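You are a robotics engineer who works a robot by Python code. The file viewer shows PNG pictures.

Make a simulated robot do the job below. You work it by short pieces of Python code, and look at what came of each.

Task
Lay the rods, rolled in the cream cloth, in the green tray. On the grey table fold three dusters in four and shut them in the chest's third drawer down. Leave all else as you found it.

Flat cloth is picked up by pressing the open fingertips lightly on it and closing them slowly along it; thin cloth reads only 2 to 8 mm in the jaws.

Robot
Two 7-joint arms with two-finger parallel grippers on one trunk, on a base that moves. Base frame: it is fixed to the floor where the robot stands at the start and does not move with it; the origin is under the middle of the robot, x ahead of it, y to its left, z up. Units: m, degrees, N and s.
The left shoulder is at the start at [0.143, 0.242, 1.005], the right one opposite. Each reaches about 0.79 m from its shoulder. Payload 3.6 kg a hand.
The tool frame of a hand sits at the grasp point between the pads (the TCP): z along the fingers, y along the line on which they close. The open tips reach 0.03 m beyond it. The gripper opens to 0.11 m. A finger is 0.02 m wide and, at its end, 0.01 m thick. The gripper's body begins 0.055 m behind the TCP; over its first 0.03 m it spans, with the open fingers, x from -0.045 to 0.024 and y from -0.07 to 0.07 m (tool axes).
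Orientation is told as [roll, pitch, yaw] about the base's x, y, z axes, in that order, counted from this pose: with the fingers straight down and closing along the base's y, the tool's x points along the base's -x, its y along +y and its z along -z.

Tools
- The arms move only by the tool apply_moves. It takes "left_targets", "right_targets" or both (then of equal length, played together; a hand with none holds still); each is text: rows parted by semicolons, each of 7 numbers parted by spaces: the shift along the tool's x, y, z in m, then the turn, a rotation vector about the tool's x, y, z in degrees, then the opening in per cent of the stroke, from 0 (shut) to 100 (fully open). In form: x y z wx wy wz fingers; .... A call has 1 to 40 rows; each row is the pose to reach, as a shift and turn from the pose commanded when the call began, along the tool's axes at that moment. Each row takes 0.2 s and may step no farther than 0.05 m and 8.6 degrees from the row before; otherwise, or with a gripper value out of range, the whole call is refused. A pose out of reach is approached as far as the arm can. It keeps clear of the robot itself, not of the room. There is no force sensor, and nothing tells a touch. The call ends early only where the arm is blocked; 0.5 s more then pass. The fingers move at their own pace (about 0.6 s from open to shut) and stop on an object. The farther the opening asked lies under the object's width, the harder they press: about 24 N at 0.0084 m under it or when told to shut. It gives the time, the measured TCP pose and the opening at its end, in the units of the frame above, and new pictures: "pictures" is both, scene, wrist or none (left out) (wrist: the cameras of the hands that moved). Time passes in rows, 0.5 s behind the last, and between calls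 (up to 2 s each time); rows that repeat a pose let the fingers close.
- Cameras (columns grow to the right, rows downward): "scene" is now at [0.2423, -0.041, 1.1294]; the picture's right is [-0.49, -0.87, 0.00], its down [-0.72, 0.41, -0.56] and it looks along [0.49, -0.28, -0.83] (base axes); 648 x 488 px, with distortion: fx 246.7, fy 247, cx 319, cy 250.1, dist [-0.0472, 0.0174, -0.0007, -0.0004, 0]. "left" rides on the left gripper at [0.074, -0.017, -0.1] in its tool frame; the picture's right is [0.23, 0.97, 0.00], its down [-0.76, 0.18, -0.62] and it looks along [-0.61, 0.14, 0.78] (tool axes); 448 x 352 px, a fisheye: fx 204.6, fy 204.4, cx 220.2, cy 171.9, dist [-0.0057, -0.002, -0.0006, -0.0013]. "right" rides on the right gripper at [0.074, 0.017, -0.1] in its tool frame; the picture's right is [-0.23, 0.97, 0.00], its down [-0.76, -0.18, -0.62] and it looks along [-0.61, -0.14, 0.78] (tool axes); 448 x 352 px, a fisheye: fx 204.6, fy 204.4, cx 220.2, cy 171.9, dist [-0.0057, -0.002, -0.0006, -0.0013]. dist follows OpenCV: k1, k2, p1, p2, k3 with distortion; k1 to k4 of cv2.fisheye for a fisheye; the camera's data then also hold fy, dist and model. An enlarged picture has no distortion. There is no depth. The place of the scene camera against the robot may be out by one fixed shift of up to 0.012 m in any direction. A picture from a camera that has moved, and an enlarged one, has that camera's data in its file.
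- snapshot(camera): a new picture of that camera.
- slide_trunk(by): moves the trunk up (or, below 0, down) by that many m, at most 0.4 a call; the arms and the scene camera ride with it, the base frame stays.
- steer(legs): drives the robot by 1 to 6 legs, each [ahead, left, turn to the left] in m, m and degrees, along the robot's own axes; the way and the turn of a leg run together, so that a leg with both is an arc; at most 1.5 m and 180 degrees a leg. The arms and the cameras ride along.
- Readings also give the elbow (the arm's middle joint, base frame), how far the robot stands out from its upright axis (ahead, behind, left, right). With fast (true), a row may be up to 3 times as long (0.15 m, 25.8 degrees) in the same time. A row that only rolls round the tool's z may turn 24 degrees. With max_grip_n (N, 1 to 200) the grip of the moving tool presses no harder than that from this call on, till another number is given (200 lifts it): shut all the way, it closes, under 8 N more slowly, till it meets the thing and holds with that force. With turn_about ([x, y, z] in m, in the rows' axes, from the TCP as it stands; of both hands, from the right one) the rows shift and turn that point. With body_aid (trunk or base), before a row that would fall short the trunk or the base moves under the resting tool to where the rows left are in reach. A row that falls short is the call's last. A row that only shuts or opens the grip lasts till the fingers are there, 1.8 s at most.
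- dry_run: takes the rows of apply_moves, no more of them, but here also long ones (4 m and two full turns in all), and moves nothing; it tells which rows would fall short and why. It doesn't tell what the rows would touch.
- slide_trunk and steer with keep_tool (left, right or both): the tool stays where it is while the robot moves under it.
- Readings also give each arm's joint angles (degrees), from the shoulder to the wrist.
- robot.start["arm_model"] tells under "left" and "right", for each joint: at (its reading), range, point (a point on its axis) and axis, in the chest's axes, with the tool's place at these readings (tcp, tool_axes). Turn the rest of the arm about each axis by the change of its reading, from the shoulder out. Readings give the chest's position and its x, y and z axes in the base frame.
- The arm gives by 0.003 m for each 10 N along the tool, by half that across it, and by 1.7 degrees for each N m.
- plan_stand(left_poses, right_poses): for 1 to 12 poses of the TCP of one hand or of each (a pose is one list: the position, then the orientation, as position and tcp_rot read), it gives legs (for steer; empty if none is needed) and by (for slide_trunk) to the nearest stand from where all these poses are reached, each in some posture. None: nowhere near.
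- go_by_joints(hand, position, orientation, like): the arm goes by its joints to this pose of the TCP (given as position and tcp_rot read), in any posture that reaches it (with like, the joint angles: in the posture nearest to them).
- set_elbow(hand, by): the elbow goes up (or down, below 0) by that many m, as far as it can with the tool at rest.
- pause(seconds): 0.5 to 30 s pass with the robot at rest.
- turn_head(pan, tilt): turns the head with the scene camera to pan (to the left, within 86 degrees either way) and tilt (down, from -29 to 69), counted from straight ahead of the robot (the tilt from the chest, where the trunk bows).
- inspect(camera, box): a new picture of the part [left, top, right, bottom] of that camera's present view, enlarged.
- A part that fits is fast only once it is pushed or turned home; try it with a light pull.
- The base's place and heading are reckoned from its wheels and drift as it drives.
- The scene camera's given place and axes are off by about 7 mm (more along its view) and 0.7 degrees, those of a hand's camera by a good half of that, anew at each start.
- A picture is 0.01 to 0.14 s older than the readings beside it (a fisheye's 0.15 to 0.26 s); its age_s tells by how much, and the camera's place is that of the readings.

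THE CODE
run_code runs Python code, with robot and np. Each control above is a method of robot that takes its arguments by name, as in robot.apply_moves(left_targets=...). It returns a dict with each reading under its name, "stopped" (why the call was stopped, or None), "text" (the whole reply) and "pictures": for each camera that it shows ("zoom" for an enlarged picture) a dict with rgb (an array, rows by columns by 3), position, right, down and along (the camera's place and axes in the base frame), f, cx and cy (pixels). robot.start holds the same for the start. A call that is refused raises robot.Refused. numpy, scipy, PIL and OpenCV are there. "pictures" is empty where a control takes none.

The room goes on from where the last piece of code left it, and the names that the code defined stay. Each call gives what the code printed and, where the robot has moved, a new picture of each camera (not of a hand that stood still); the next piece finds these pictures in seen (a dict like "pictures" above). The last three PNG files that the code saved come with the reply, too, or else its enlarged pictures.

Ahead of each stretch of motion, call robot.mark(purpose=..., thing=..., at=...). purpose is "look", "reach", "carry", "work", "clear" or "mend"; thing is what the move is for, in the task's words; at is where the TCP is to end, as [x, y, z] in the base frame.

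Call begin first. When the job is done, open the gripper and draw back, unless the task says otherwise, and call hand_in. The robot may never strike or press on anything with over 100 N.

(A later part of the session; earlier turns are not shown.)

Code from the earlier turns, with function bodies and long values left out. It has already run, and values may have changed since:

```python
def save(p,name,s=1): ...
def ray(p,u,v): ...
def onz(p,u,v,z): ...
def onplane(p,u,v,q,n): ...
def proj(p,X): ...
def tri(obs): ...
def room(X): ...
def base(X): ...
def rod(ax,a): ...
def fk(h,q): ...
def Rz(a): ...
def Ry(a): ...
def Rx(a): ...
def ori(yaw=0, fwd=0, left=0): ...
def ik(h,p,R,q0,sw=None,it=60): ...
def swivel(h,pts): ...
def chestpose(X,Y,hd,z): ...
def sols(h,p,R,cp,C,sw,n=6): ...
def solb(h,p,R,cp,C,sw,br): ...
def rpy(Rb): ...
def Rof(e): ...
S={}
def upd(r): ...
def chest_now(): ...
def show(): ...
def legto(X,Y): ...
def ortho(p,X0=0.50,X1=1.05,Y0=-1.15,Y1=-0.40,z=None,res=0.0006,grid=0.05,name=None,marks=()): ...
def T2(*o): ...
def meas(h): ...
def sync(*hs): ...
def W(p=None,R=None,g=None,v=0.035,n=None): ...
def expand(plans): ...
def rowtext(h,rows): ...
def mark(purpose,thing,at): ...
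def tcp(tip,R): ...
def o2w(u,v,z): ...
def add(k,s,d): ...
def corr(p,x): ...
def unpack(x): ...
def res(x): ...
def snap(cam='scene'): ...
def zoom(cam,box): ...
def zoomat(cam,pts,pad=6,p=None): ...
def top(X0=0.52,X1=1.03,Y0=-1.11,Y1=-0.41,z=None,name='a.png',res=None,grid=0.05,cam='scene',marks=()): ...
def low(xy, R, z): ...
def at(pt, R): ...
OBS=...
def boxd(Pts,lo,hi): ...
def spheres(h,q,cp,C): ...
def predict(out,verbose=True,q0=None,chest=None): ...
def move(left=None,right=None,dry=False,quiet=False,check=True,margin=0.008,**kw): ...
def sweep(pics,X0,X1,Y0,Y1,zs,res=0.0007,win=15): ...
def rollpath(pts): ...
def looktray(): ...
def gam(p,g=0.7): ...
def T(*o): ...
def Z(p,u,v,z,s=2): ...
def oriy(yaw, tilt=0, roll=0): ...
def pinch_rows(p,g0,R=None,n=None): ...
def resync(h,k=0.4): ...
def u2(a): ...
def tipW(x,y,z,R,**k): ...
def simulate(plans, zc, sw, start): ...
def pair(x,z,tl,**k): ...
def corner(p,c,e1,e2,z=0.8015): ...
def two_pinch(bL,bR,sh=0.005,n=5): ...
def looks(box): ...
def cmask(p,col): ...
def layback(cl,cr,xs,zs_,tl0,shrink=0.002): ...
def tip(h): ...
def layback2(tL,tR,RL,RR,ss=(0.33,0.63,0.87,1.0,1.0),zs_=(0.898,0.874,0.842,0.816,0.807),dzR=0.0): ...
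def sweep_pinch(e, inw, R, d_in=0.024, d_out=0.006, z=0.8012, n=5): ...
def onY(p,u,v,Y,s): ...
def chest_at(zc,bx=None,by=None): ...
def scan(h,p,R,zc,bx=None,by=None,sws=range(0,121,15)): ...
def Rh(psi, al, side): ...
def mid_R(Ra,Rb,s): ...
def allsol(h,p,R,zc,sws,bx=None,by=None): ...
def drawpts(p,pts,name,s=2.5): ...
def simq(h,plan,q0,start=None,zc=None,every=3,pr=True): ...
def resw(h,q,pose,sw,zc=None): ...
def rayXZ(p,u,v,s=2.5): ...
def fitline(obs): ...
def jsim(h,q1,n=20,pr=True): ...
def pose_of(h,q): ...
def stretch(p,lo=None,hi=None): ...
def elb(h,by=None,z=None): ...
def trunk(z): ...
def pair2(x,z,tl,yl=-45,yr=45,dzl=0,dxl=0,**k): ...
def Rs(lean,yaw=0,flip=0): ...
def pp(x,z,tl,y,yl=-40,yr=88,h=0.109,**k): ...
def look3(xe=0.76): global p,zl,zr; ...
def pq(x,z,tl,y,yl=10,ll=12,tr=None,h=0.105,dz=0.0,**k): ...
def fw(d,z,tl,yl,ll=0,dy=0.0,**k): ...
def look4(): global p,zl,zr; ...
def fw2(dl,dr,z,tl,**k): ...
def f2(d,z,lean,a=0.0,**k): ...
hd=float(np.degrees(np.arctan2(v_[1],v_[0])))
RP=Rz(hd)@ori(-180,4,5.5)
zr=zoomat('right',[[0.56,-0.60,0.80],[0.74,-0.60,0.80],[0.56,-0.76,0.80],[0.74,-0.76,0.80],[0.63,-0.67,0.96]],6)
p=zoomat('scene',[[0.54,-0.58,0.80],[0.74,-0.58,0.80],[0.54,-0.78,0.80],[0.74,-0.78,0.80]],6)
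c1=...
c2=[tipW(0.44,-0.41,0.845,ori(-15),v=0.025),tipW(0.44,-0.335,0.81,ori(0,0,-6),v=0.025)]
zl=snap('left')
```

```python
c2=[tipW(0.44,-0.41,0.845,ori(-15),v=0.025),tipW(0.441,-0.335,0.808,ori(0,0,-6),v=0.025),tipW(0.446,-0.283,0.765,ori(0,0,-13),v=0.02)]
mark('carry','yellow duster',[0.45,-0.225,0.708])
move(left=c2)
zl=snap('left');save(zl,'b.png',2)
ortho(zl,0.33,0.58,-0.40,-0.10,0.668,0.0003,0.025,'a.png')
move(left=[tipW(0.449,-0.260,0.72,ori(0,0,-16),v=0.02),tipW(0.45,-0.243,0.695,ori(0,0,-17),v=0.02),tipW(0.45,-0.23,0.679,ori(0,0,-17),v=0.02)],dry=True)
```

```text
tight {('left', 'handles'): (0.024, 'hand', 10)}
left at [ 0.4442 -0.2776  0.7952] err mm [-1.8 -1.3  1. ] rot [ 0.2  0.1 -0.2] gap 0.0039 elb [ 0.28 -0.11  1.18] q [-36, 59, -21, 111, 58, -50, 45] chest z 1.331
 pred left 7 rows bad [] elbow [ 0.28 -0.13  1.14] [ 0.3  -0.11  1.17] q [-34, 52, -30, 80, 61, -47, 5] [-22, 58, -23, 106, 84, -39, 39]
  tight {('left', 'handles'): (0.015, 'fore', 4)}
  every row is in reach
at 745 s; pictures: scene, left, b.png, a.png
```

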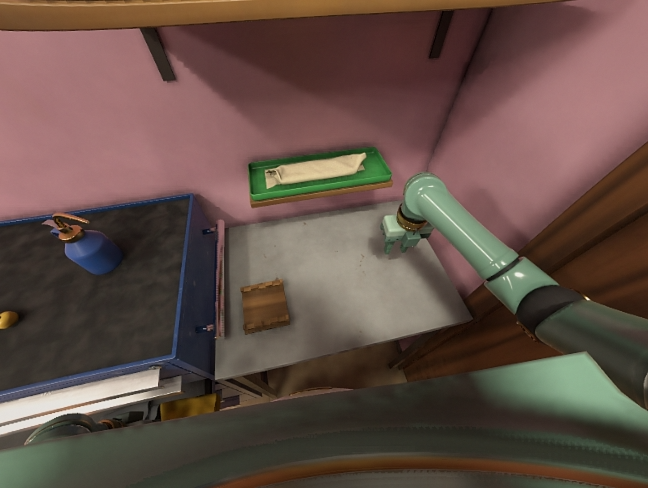

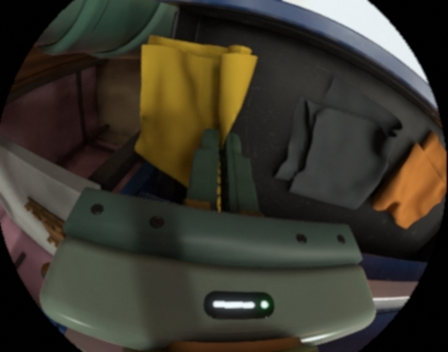

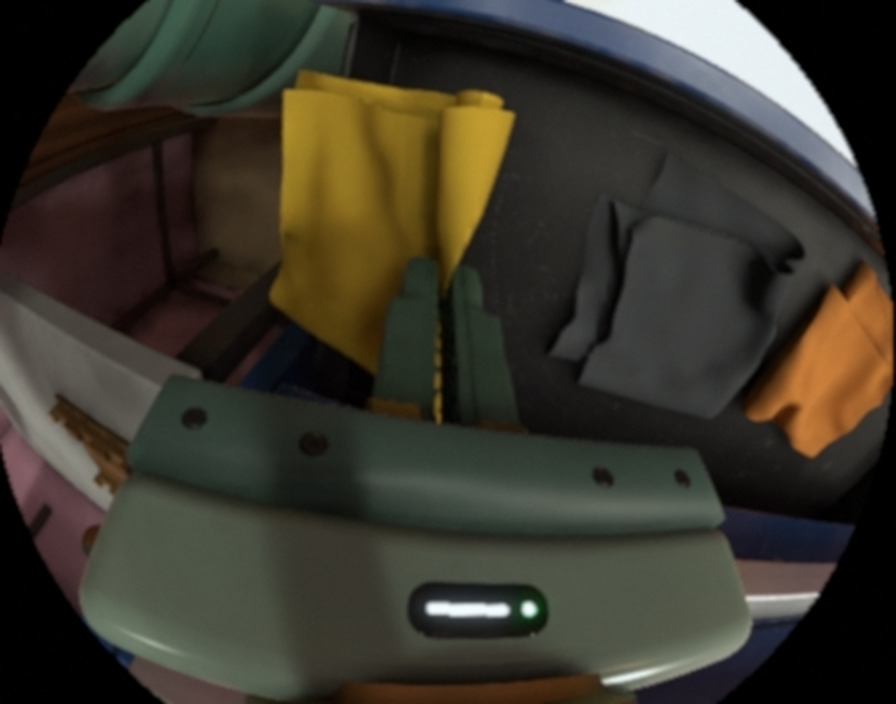

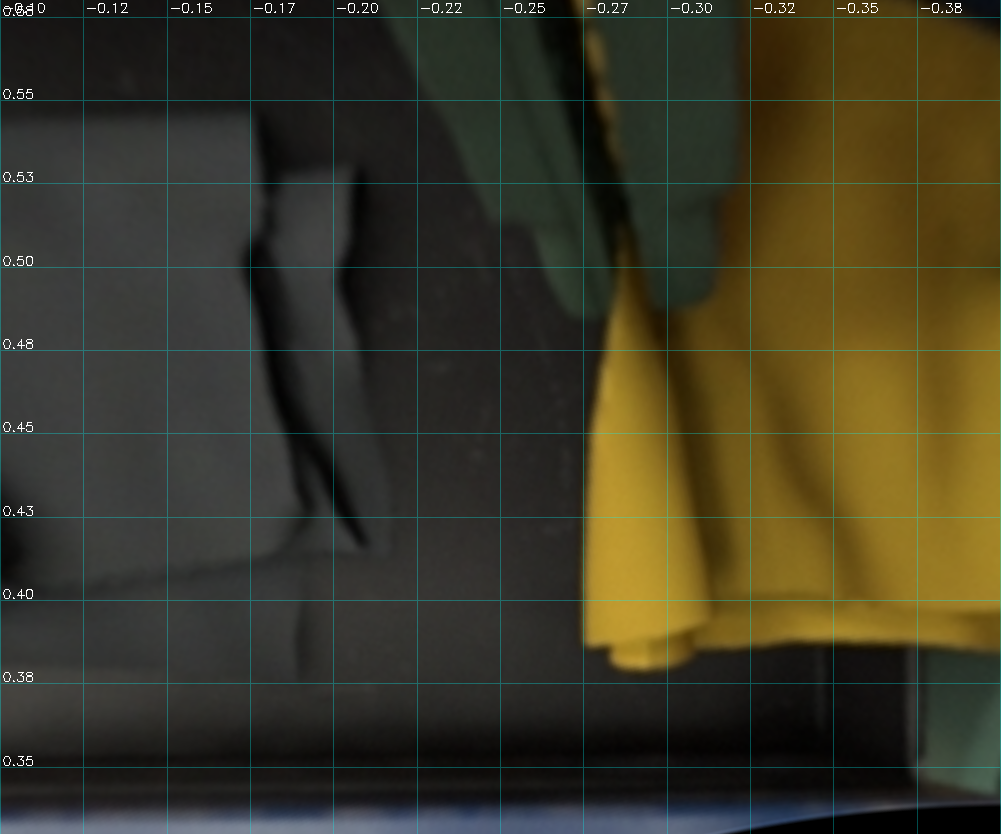

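```python
move(left=[tipW(0.448,-0.258,0.725,ori(0,0,-16),v=0.018),tipW(0.449,-0.234,0.70,ori(0,0,-17),v=0.015)])
zl=snap('left');save(zl,'b.png',2)
q=zoom('left',[70,0,330,220]);save(q,'c.png',2)
```

```text
tight {('left', 'handles'): (0.016, 'fore', 4)}
left at [ 0.4497 -0.2248  0.7278] err mm [ 0.7  0.5 -0.9] rot [ 0.1 -0.4  0. ] gap 0.0039 elb [ 0.29 -0.12  1.16] q [-26, 56, -29, 86, 81, -38, 10] chest z 1.3309
at 746 s; pictures: scene, left, b.png, c.png
```

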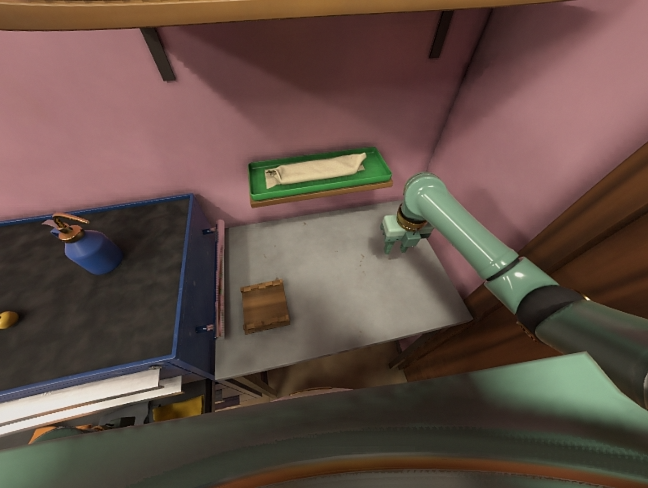

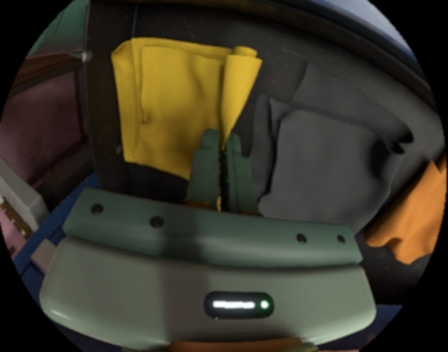

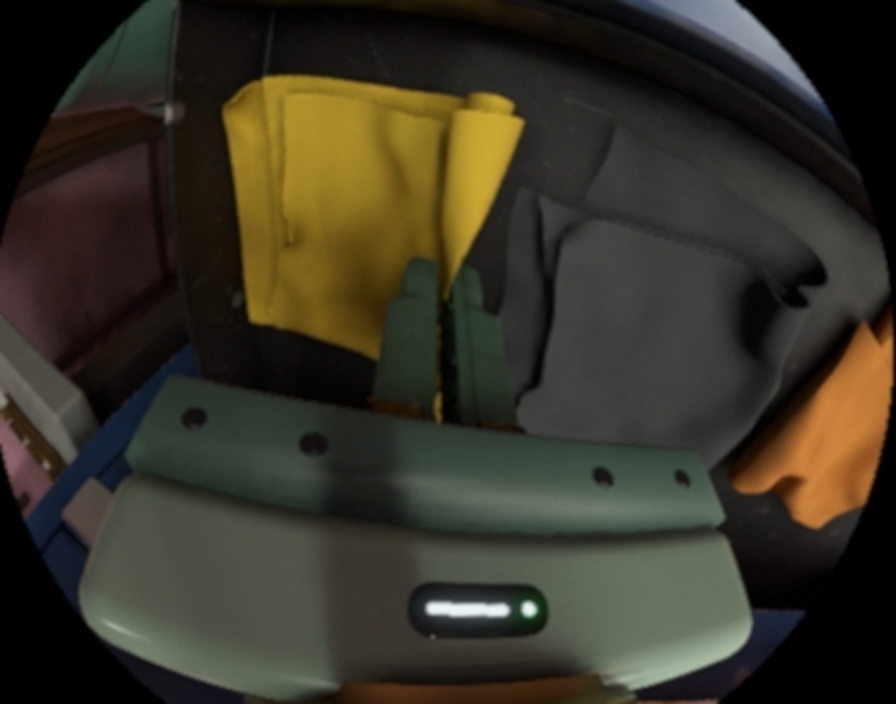

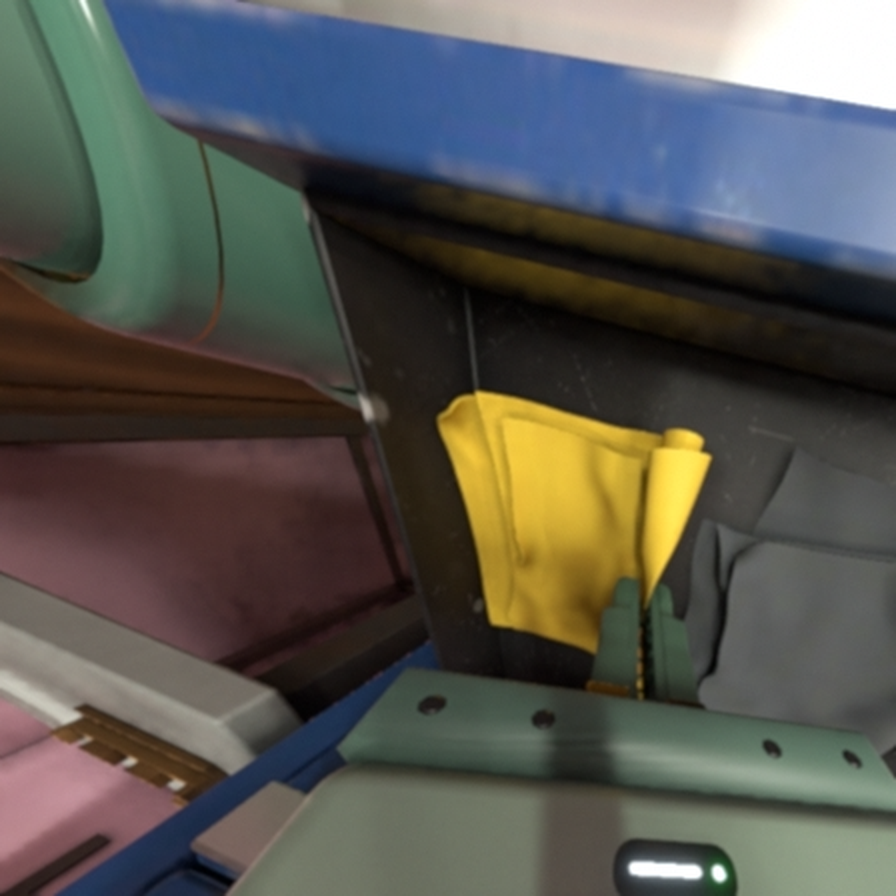

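```python
q=zoom('left',[100,20,280,200]);save(q,'c.png',2)
ortho(zl,0.33,0.58,-0.40,-0.12,0.668,0.0003,0.025,'a.png')
def ony(p,u,v,y,s=2):
    a=Z(p,u,v,0.6,s);b=Z(p,u,v,0.8,s);t=(y-a[1])/(b[1]-a[1]);return a+t*(b-a)
print('wall foot',Z(zl,272,20,0.663),Z(zl,262,350,0.663))
print('bottom edge',ony(zl,224,108,-0.346),ony(zl,250,322,-0.346))
print('top edge',Z(zl,284,95,0.671),Z(zl,283,240,0.671),Z(zl,272,318,0.671))
print('spine end',Z(zl,523,120,0.69),Z(zl,523,120,0.70))
```

```text
wall foot [ 0.3603 -0.3461  0.663 ] [ 0.5635 -0.3449  0.663 ]
bottom edge [ 0.4025 -0.346   0.6897] [ 0.534  -0.346   0.6718]
top edge [ 0.3969 -0.3264  0.671 ] [ 0.4707 -0.3208  0.671 ] [ 0.5244 -0.3288  0.671 ]
spine end [ 0.385  -0.2204  0.69  ] [ 0.3842 -0.2196  0.7   ]
at 746 s; pictures: c.png, a.png
```

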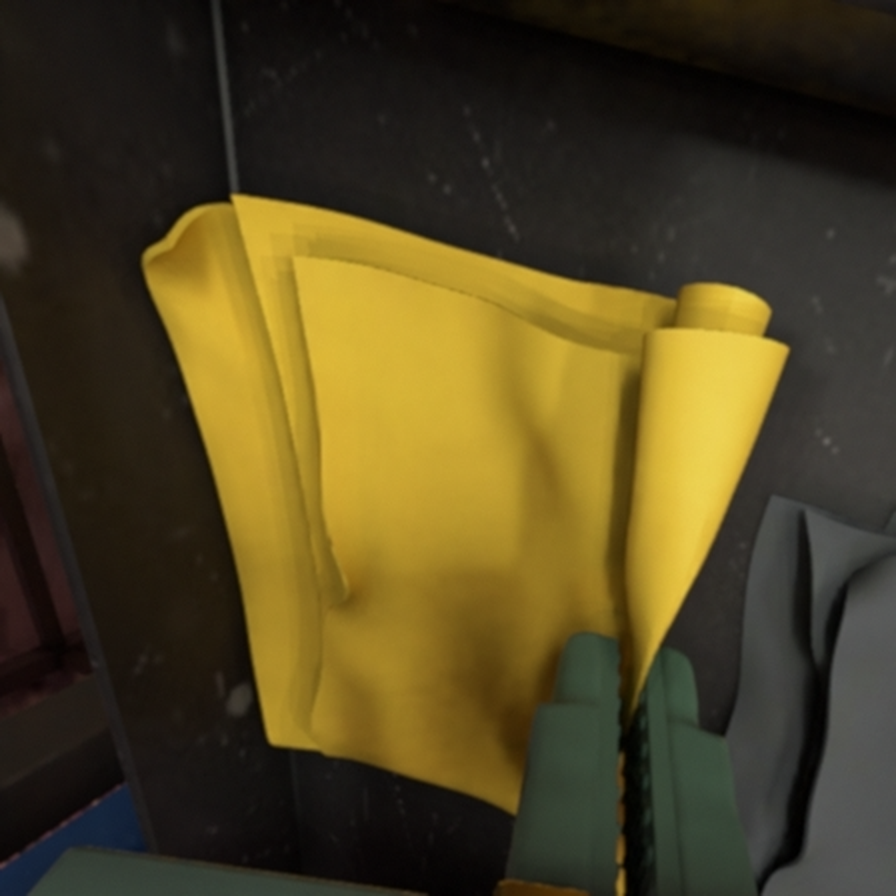

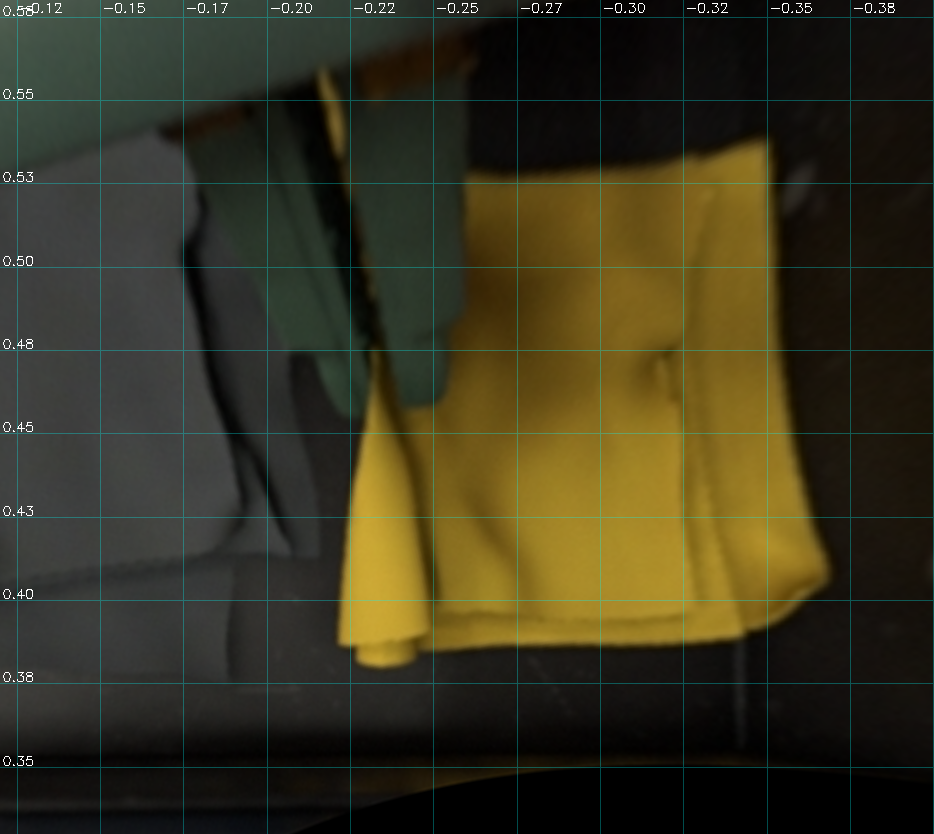

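```python
mark('carry','yellow duster',[0.449,-0.205,0.711])
move(left=[tipW(0.449,-0.215,0.698,ori(0,0,-17),v=0.01),tipW(0.449,-0.213,0.682,ori(0,0,-16),n=2)])
mark('clear','yellow duster',[0.446,-0.2,0.81])
move(left=[tipW(0.449,-0.200,0.684,ori(0,0,-6),g=0.032,n=4),tipW(0.449,-0.187,0.686,ori(0,0,-2),n=2),tipW(0.447,-0.187,0.73,ori(0,0,-5),v=0.02),tipW(0.444,-0.195,0.785,ori(0,0,-8),v=0.025)])
zl=snap('left');save(zl,'b.png',2)
ortho(zl,0.33,0.58,-0.38,0.16,0.670,0.00045,0.025,'a.png')
```

```text
tight {('left', 'handles'): (0.016, 'fore', 0)}
left at [ 0.4478 -0.2028  0.7097] err mm [-1.2  1.9 -1.1] rot [-0.3 -0.2 -0.1] gap 0.0042 elb [ 0.3  -0.13  1.14] q [-23, 53, -29, 78, 87, -38, 2] chest z 1.331
  tight {('left', 'handles'): (0.016, 'fore', 0)}
left at [ 0.4426 -0.1892  0.8143] err mm [-1.4  1.6 -0.4] rot [-0.  -0.   0.1] gap 0.0323 elb [ 0.32 -0.07  1.25] q [-45, 75, -18, 108, 62, -36, 42] chest z 1.331
at 750 s; pictures: scene, left, b.png, a.png
```

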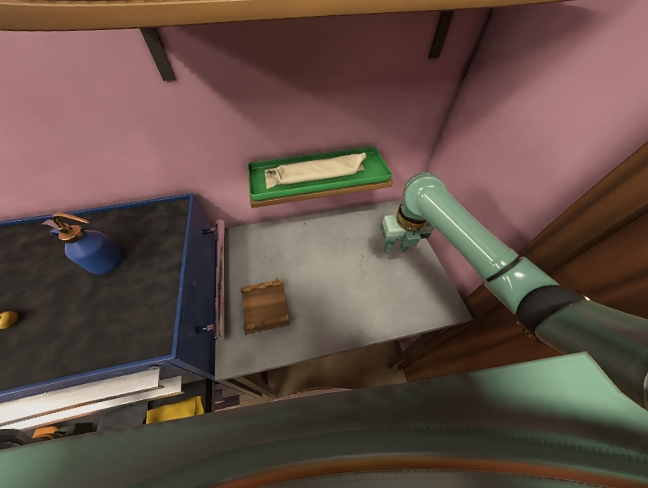

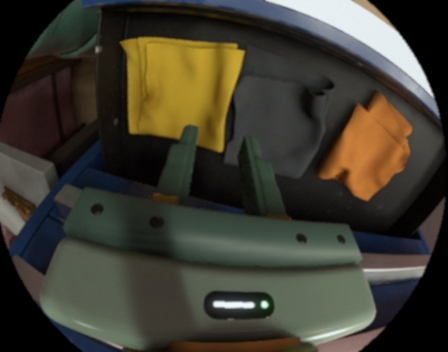

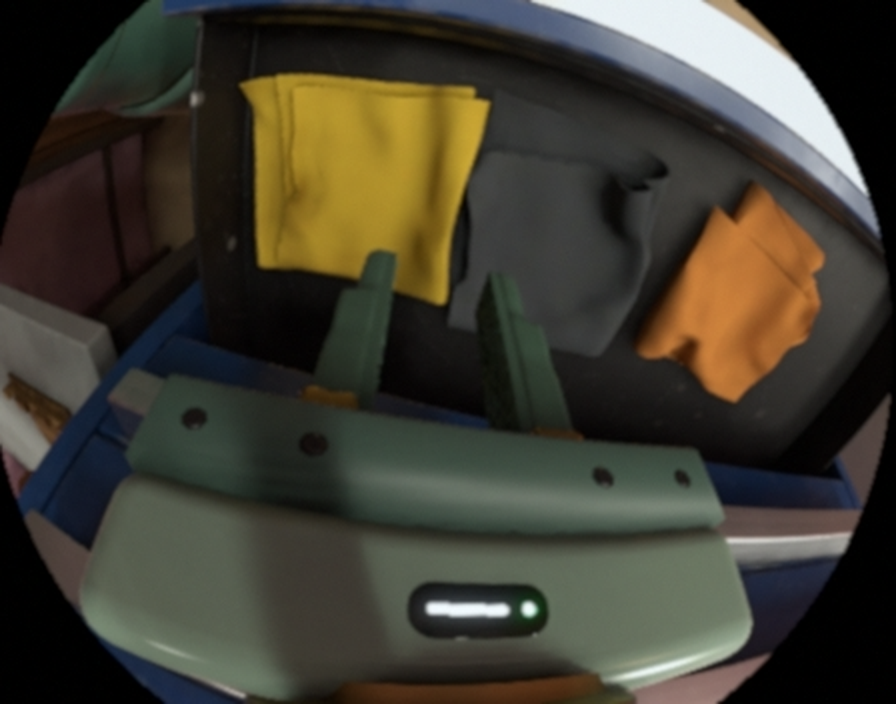

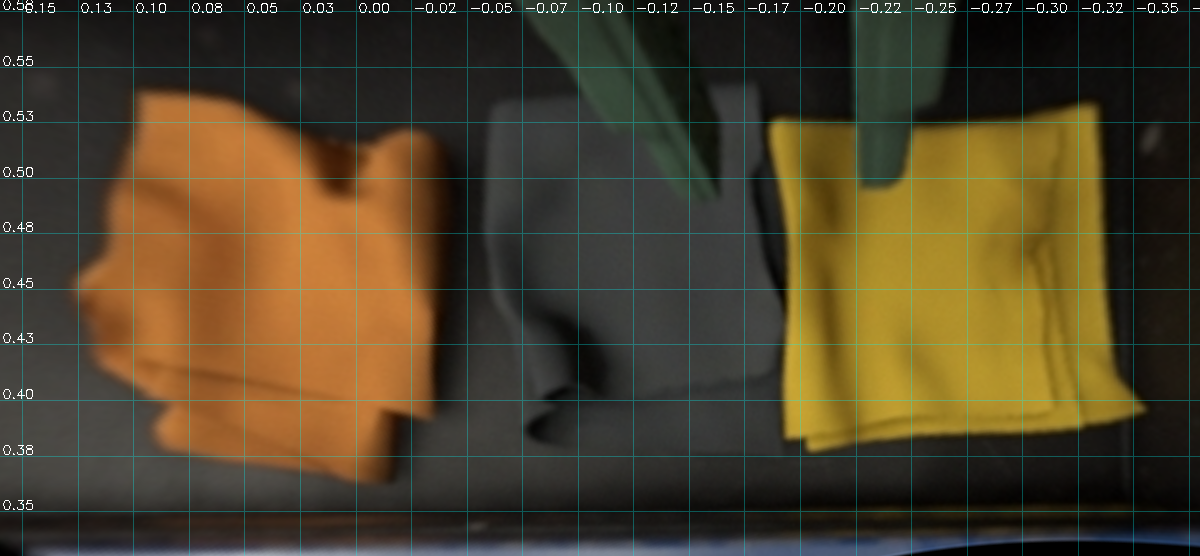

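```python
print('handle front now',[Z(zl,u,v,0.7366) for u,v in[(830,60),(700,15)]])
def pushplan(y,l0,l1,ll,yaw=0):
    R0_,R1_=ori(yaw,l0,ll),ori(yaw,l1,ll)
    pre=[tipW(0.36,y,0.80,ori(yaw/2,l0/2,ll/2),g=0.01,v=0.035),tipW(0.285,y,0.775,R0_,g=0.0,v=0.03),tipW(0.275,y,0.722,R0_,v=0.02)]
    push=[tipW(0.40,y,0.722,ori(yaw,(l0+l1)/2+4,ll),v=0.025),tipW(0.512,y,0.722,R1_,v=0.02)]
    return pre,push
for a in[(-0.2,15,38,0),(-0.2,15,38,10),(-0.26,15,38,5)]:
    print(a);pre,push=pushplan(*a);Q,bad,last=simq('left',pre+push,S['left_joint angles'],every=2)
```

```text
handle front now [array([ 0.2776, -0.0406,  0.7366]), array([ 0.3042, -0.1183,  0.7366])]
(-0.2, 15, 38, 0)
   0 [-57  73 -11 113  43 -35  56] [ 0.3  -0.07  1.26] 141 True
   2 [-66  58   3 120  22 -38  61] [ 0.22 -0.1   1.24] 128 False
   4 [-66  36   9 114  24 -27  31] [ 0.14 -0.17  1.21] 123 False
   6 [-66  28   8 104  31 -18  10] [ 0.11 -0.21  1.2 ] 133 False
   8 [-66  28   3  94  32 -13   6] [ 0.11 -0.21  1.2 ] 148 False
   10 [-62  28   4  94  31 -11   5] [ 0.12 -0.21  1.19] 140 True
   12 [-58  28   4  93  31  -8   4] [ 0.13 -0.21  1.17] 131 True
   14 [-53  28   4  92  30  -7   4] [ 0.15 -0.21  1.15] 121 True
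   16 [-49  28   3  92  31  -8   4] [ 0.16 -0.21  1.14] 111 True
   18 [-44  28   3  90  31  -9   4] [ 0.18 -0.21  1.12] 100 True
   19 [-42  28   2  89  31  -9   4] [ 0.19 -0.21  1.11] 96 True
(-0.2, 15, 38, 10)
   0 [-56  72 -12 114  41 -38  59] [ 0.3  -0.07  1.25] 139 True
   2 [-66  62  -6 121  12 -47  77] [ 0.24 -0.09  1.25] 143 False
   4 [-66  62 -23 115 -17 -48 104] [ 0.23 -0.1   1.25] -176 False
   6 [-63  55 -29 106 -30 -47 110] [ 0.2  -0.12  1.23] -167 True
   8 [-56  50 -32  97 -34 -42 109] [ 0.2  -0.13  1.2 ] -169 True
   10 [-54  50 -30  97 -38 -41 110] [ 0.2  -0.13  1.19] -179 True
   12 [-50  49 -28  96 -43 -40 112] [ 0.21 -0.14  1.18] 169 True
   14 [-46  48 -28  95 -45 -39 112] [ 0.22 -0.14  1.17] 156 True
   16 [-42  48 -28  94 -43 -38 110] [ 0.23 -0.14  1.16] 144 True
   18 [-37  48 -28  92 -42 -36 108] [ 0.24 -0.14  1.15] 131 True
   19 [-34  48 -29  91 -42 -36 108] [ 0.25 -0.15  1.14] 125 True
(-0.26, 15, 38, 5)
   0 [-52  71 -14 114  45 -40  56] [ 0.3  -0.08  1.25] 135 True
   2 [-61  59 -10 122  25 -51  67] [ 0.23 -0.1   1.23] 138 True
   4 [-66  49 -12 122   3 -50  73] [ 0.18 -0.13  1.23] 159 False
   6 [-66  49 -24 114 -26 -46  98] [ 0.17 -0.13  1.23] -166 False
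   8 [-61  45 -27 105 -30 -41  98] [ 0.17 -0.15  1.21] -166 True
   10 [-57  43 -27 101 -34 -38  98] [ 0.17 -0.16  1.19] -171 True
   12 [-54  41 -25 100 -38 -37 100] [ 0.17 -0.16  1.17] 177 True
   14 [-50  40 -23  99 -44 -35 102] [ 0.18 -0.17  1.16] 161 True
   16 [-45  40 -24  98 -41 -34 100] [ 0.2  -0.17  1.15] 145 True
   18 [-41  41 -24  97 -39 -34  98] [ 0.21 -0.17  1.13] 127 True
   20 [-36  40 -25  95 -38 -33  97] [ 0.23 -0.17  1.12] 111 True
at 750 s; pictures: none, as the robot has not moved
```

```python
def pushplan(y,l0,l1,ll,yaw=0):
    R0_,R1_=ori(yaw,l0,ll),ori(yaw,l1,ll)
    pre=[tipW(0.365,(y-0.195)/2,0.785,ori(yaw/2,l0/3,ll*0.7),g=0.012,v=0.035),tipW(0.295,y,0.765,ori(yaw,l0*0.8,ll),g=0.0,v=0.03),tipW(0.279,y,0.745,R0_,v=0.02),tipW(0.279,y,0.722,R0_,v=0.02)]
    push=[tipW(0.40,y,0.7205,ori(yaw,(l0+l1)/2+2,ll),v=0.025),tipW(0.512,y,0.719,R1_,v=0.02)]
    return pre,push
OBS0=dict(OBS)
for a in[(-0.2,8,36,12),(-0.24,8,36,12),(-0.17,6,36,15),(-0.28,8,36,8)]:
    print(a);pre,push=pushplan(*a);move(left=pre+push,dry=True)
```

```text
(-0.2, 8, 36, 12)
 pred left 21 rows bad [5] elbow [ 0.16 -0.19  1.12] [ 0.3  -0.08  1.25] q [-66, 36, -17, 92, -31, -57, 58] [-39, 71, -11, 118, 44, -28, 77]
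  tight {('left', 'dfront'): (0.009, 'cam', 20)}
  every row is in reach
(-0.24, 8, 36, 12)
 pred left 21 rows bad [] elbow [ 0.15 -0.2   1.11] [ 0.29 -0.08  1.24] q [-64, 34, -20, 95, -31, -61, 59] [-38, 71, -13, 120, 44, -35, 79]
  tight {('left', 'dfront'): (0.009, 'cam', 20)}
  every row is in reach
(-0.17, 6, 36, 15)
 pred left 21 rows bad [5] elbow [ 0.17 -0.18  1.12] [ 0.3  -0.08  1.25] q [-66, 37, -17, 89, -34, -58, 58] [-39, 72, -10, 117, 44, -27, 79]
  tight {('left', 'dfront'): (0.008, 'cam', 20)}
  every row is in reach
(-0.28, 8, 36, 8)
 pred left 21 rows bad [] elbow [ 0.14 -0.21  1.1 ] [ 0.29 -0.08  1.24] q [-62, 31, -22, 97, -29, -60, 58] [-37, 70, -14, 121, 44, -35, 77]
  tight {('left', 'dfront'): (0.011, 'cam', 20)}
  every row is in reach
at 750 s; pictures: scene
```

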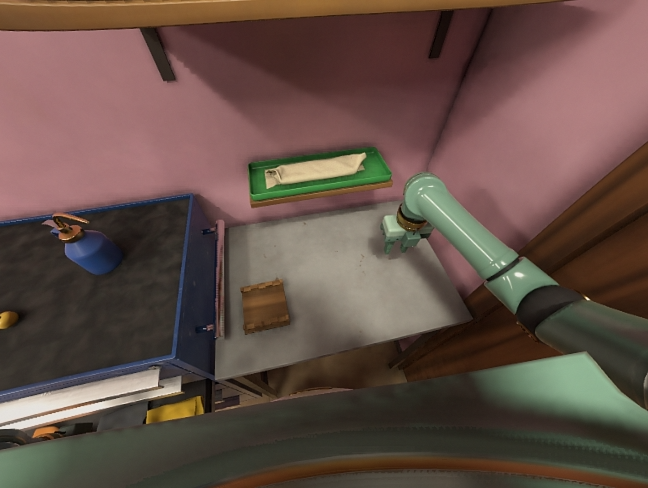

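```python
pre,push=pushplan(-0.22,8,36,12)
mark('reach','third drawer',pre[-1]['p'])
move(left=pre[:2])
zl=snap('left');save(zl,'b.png',2)
drawpts(zl,[[0.303,y,0.7366] for y in(-0.33,-0.28,-0.22,-0.16,-0.1,0.0)]+[[0.338,y,0.7366] for y in(-0.3,-0.1)],'a.png',2)
```

```text
left at [ 0.2906 -0.2264  0.7929] err mm [-1.1 -0.2 -1.3] rot [-0.4  0.1 -0. ] gap 0.0 elb [ 0.15 -0.16  1.22] q [-67, 41, -10, 114, 0, -51, 69] chest z 1.3306
at 752 s; pictures: scene, left, b.png, a.png
```

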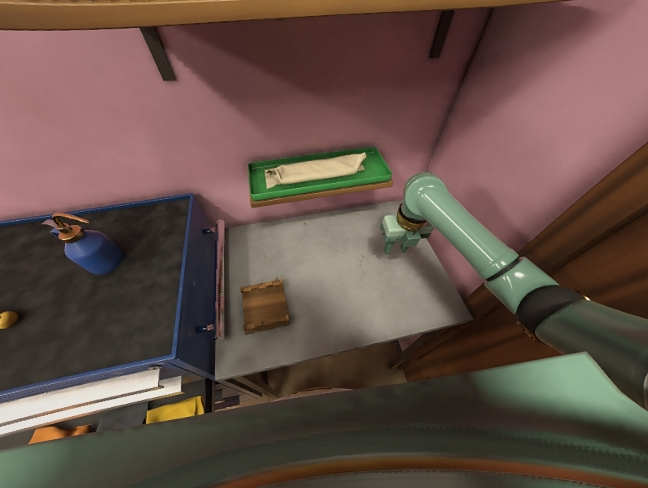

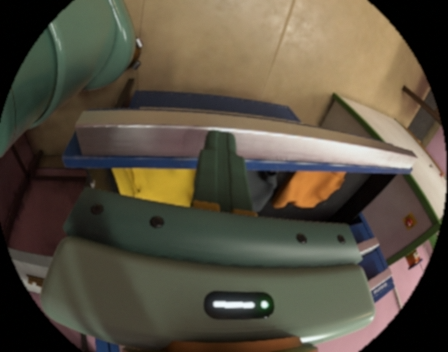

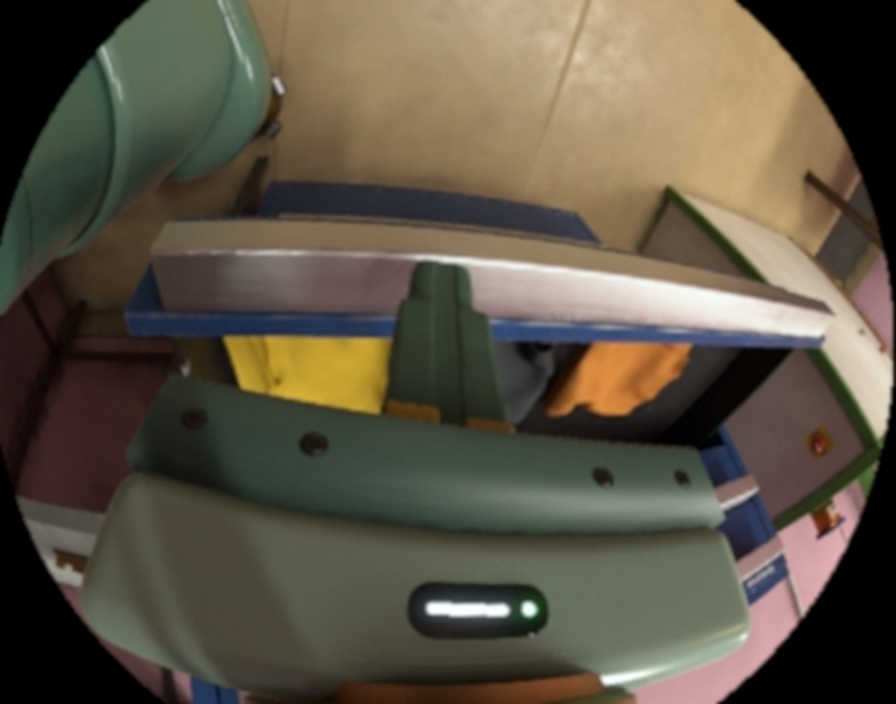

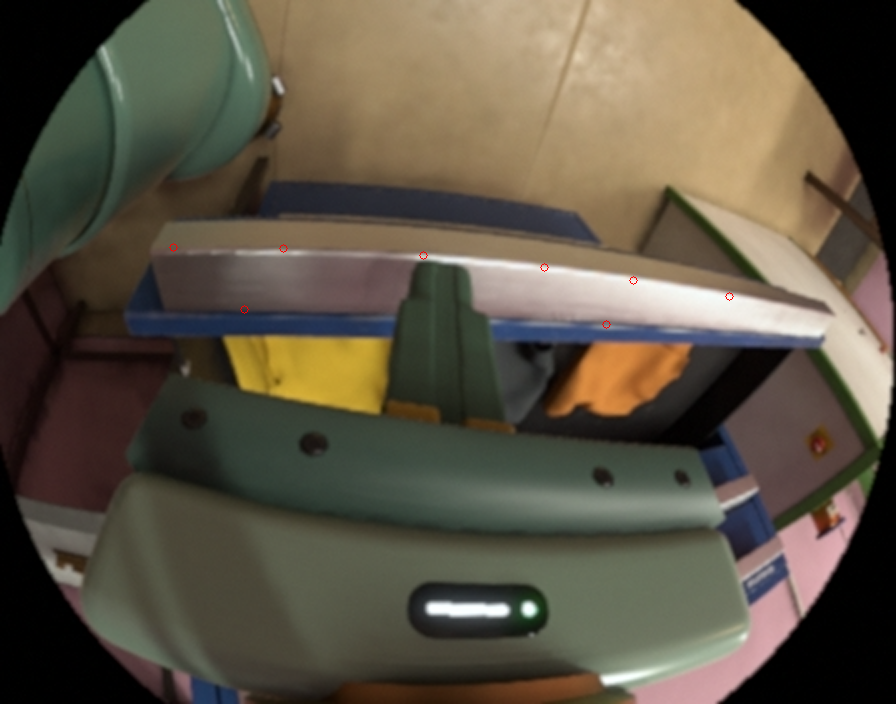

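```python
OBS.pop('dfront');OBS.pop('dright');OBS.pop('dfloor')
y=-0.22;R0_=ori(0,8,12);R1_=ori(0,36,12)
mark('work','third drawer',tcp([0.514,y,0.719],R1_))
move(left=[tipW(0.282,y,0.745,R0_,v=0.02),tipW(0.283,y,0.722,R0_,v=0.02),tipW(0.305,y,0.7215,ori(0,11,12),v=0.009),tipW(0.40,y,0.7205,ori(0,24,12),v=0.018),tipW(0.485,y,0.719,ori(0,35,12),v=0.016),tipW(0.504,y,0.719,R1_,v=0.008)])
zl=snap('left');save(zl,'b.png',2)
p=zoomat('scene',[[0.48,-0.42,0.70],[0.58,-0.42,0.98],[0.48,0.0,0.70],[0.58,0.0,0.98]],6);save(p,'a.png',1.5)
```

```text
left at [ 0.4866 -0.2268  0.7431] err mm [ 0.2 -1.7  0.4] rot [ 0.1 -0.2 -0.2] gap 0.0 elb [ 0.19 -0.21  1.11] q [-41, 30, -9, 94, -31, -27, 71] chest z 1.3309
at 757 s; pictures: scene, left, b.png, a.png
```

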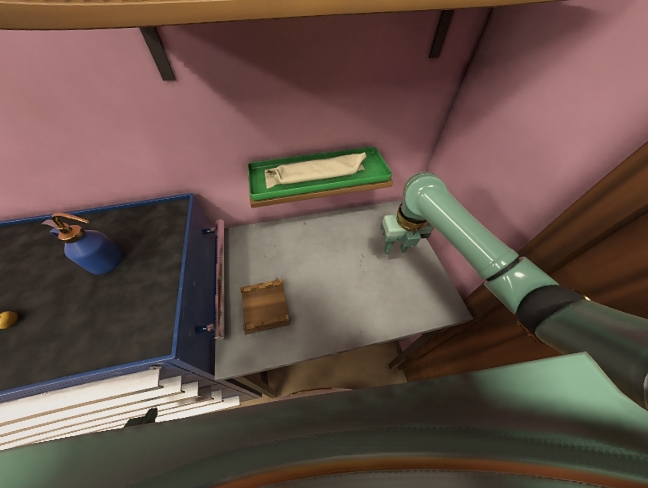

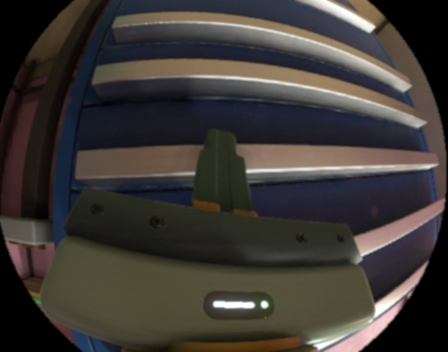

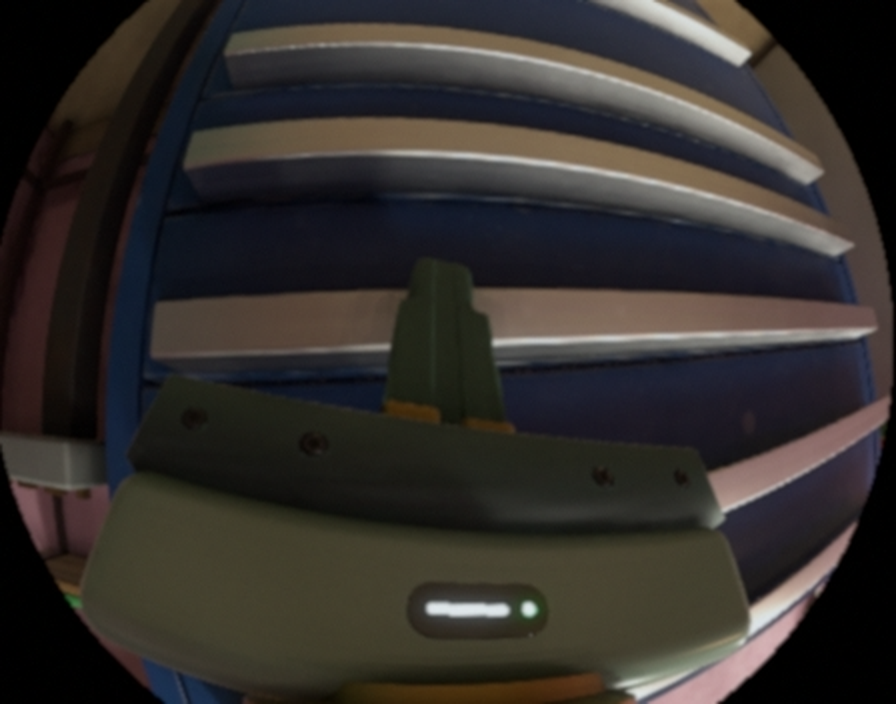

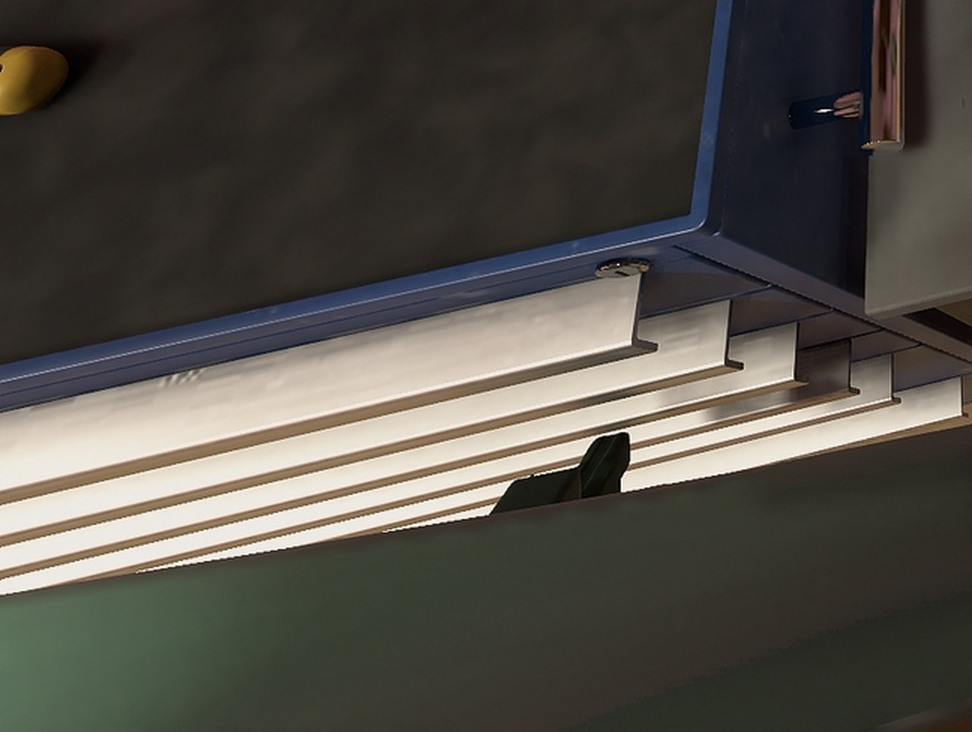

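```python
p=zoomat('scene',[[0.50,-0.39,0.55],[0.57,-0.39,0.95],[0.50,-0.30,0.95],[0.57,-0.39,0.55]],3);save(p,'a.png',1.5)
q=zoom('left',[40,40,150,210]);save(q,'b.png',2)
def onx(p,u,v,z,s=2):return Z(p,u,v,z,s)
print('third handle top edge',[Z(zl,u,v,0.7366).round(4) for u,v in[(152,357),(300,348),(600,339)]])
print('lip lower edge',[Z(zl,u,v,0.7125).round(4) for u,v in[(156,301),(300,293),(600,289)]])
```

```text
third handle top edge [array([ 0.544 , -0.3507,  0.7366]), array([ 0.5376, -0.2752,  0.7366]), array([ 0.5426, -0.1301,  0.7366])]
lip lower edge [array([ 0.5347, -0.3461,  0.7125]), array([ 0.5357, -0.2752,  0.7125]), array([ 0.5338, -0.1304,  0.7125])]
at 757 s; pictures: a.png, b.png
```

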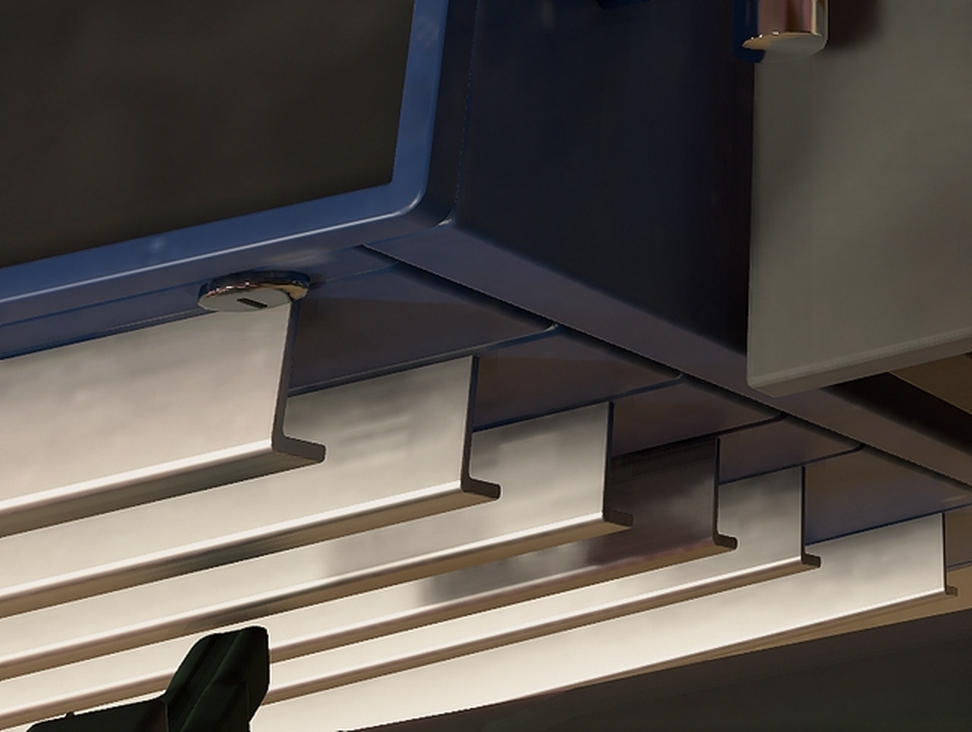

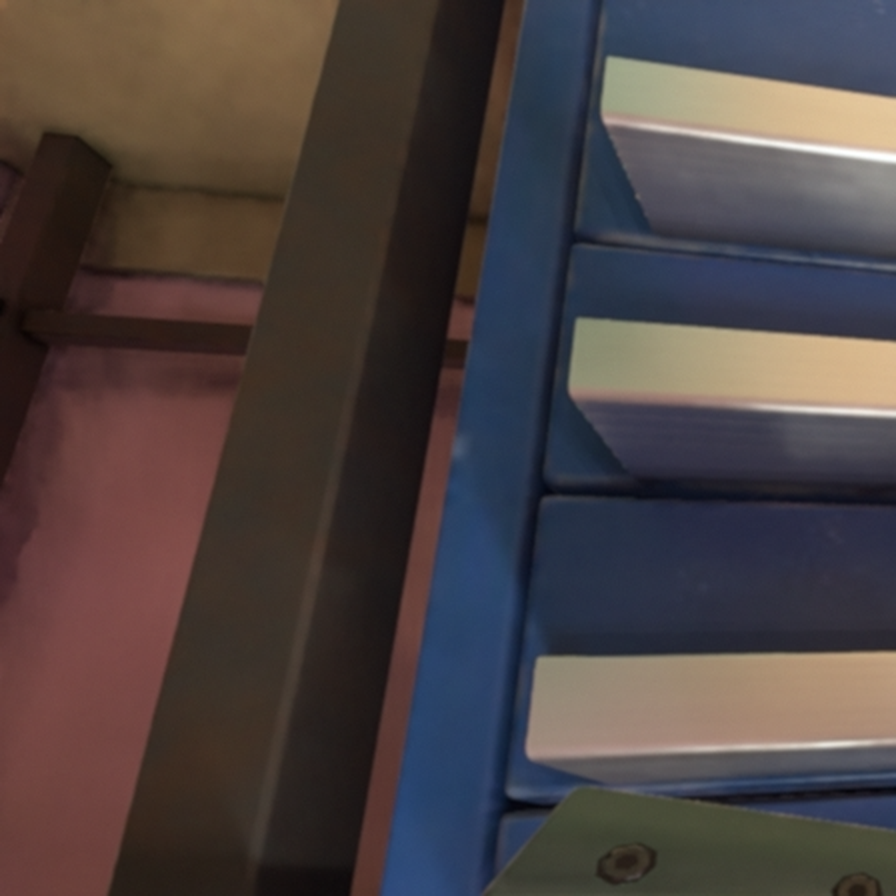

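```python
Lp=[tipW(0.465,-0.222,0.735,ori(0,32,12),g=0.02,v=0.025),tipW(0.405,-0.235,0.785,ori(0,20,12),g=0.08,v=0.03)]
Rp=[tipW(0.71,-0.895,0.90,ori(172,5),g=0.05,v=0.025),tipW(0.64,-0.86,0.91,ori(165,8),g=0.08,v=0.03)]
move(left=Lp,right=Rp,dry=True)
```

```text
pred left 5 rows bad [] elbow [ 0.16 -0.2   1.13] [ 0.18 -0.16  1.19] q [-60, 32, -10, 97, -27, -52, 69] [-44, 40, -8, 119, -5, -30, 70]
 pred right 5 rows bad [] elbow [ 0.38 -1.03  1.07] [ 0.44 -1.01  1.09] q [13, 30, -32, 95, 74, -123, -108] [27, 34, -31, 119, 77, -119, -84]
  every row is in reach
at 757 s; pictures: scene
```

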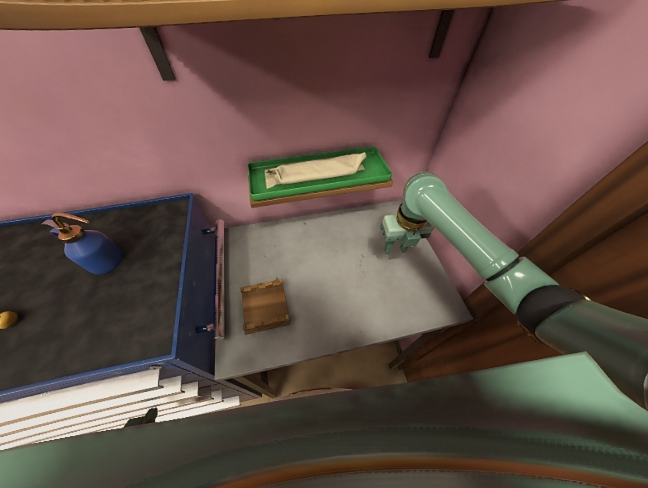

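```python
Rp=[tipW(0.715,-0.88,0.90,ori(172,5),g=0.05,v=0.025),tipW(0.655,-0.81,0.91,ori(165,8),g=0.08,v=0.03)]
mark('clear','third drawer',Lp[-1]['p'])
move(left=Lp,right=Rp)
p=zoom('scene',[235,130,405,225]);save(p,'a.png',1.5)
p2=zoomat('scene',[[0.50,-0.39,0.55],[0.57,-0.39,0.95],[0.50,-0.30,0.95],[0.57,-0.39,0.55]],3);save(p2,'c.png',1.5)
save(snap('left'),'b.png',2);show()
```

```text
left at [ 0.3957 -0.2406  0.8123] err mm [ 0.9  0.3 -0.3] rot [-0.1  0.1 -0.1] gap 0.0796 elb [ 0.16 -0.16  1.2 ] q [-60, 41, -9, 119, -5, -52, 69] chest z 1.3313
right at [ 0.6506 -0.8086  0.9382] err mm [-0.2  1.4 -1.5] rot [ 0.1 -0.   0.3] gap 0.0799 elb [ 0.4  -0.99  1.06] q [18, 27, -37, 116, 72, -128, -78] chest z 1.3313
t 758.6 stop None base [ 0.2955 -0.6163] -3.7 chest [ 0.3136 -0.6154  1.3313] out [0.446, 0.311, 0.52, 0.439]
  left [ 0.3957 -0.2406  0.8123] z [ 0.34  0.19 -0.92] y [0.   0.98 0.21] gap 0.0796 elb [ 0.164 -0.164  1.196] q [-60.0, 41.0, -9.0, 119.0, -5.0, -52.0, 69.0] sw 134
  right [ 0.6506 -0.8086  0.9382] z [ 0.14  0.   -0.99] y [-0.25 -0.97 -0.04] gap 0.0799 elb [ 0.405 -0.989  1.061] q [18.0, 27.0, -37.0, 116.0, 72.0, -128.0, -78.0] sw 37
at 759 s; pictures: scene, right, left, a.png, c.png, b.png
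```

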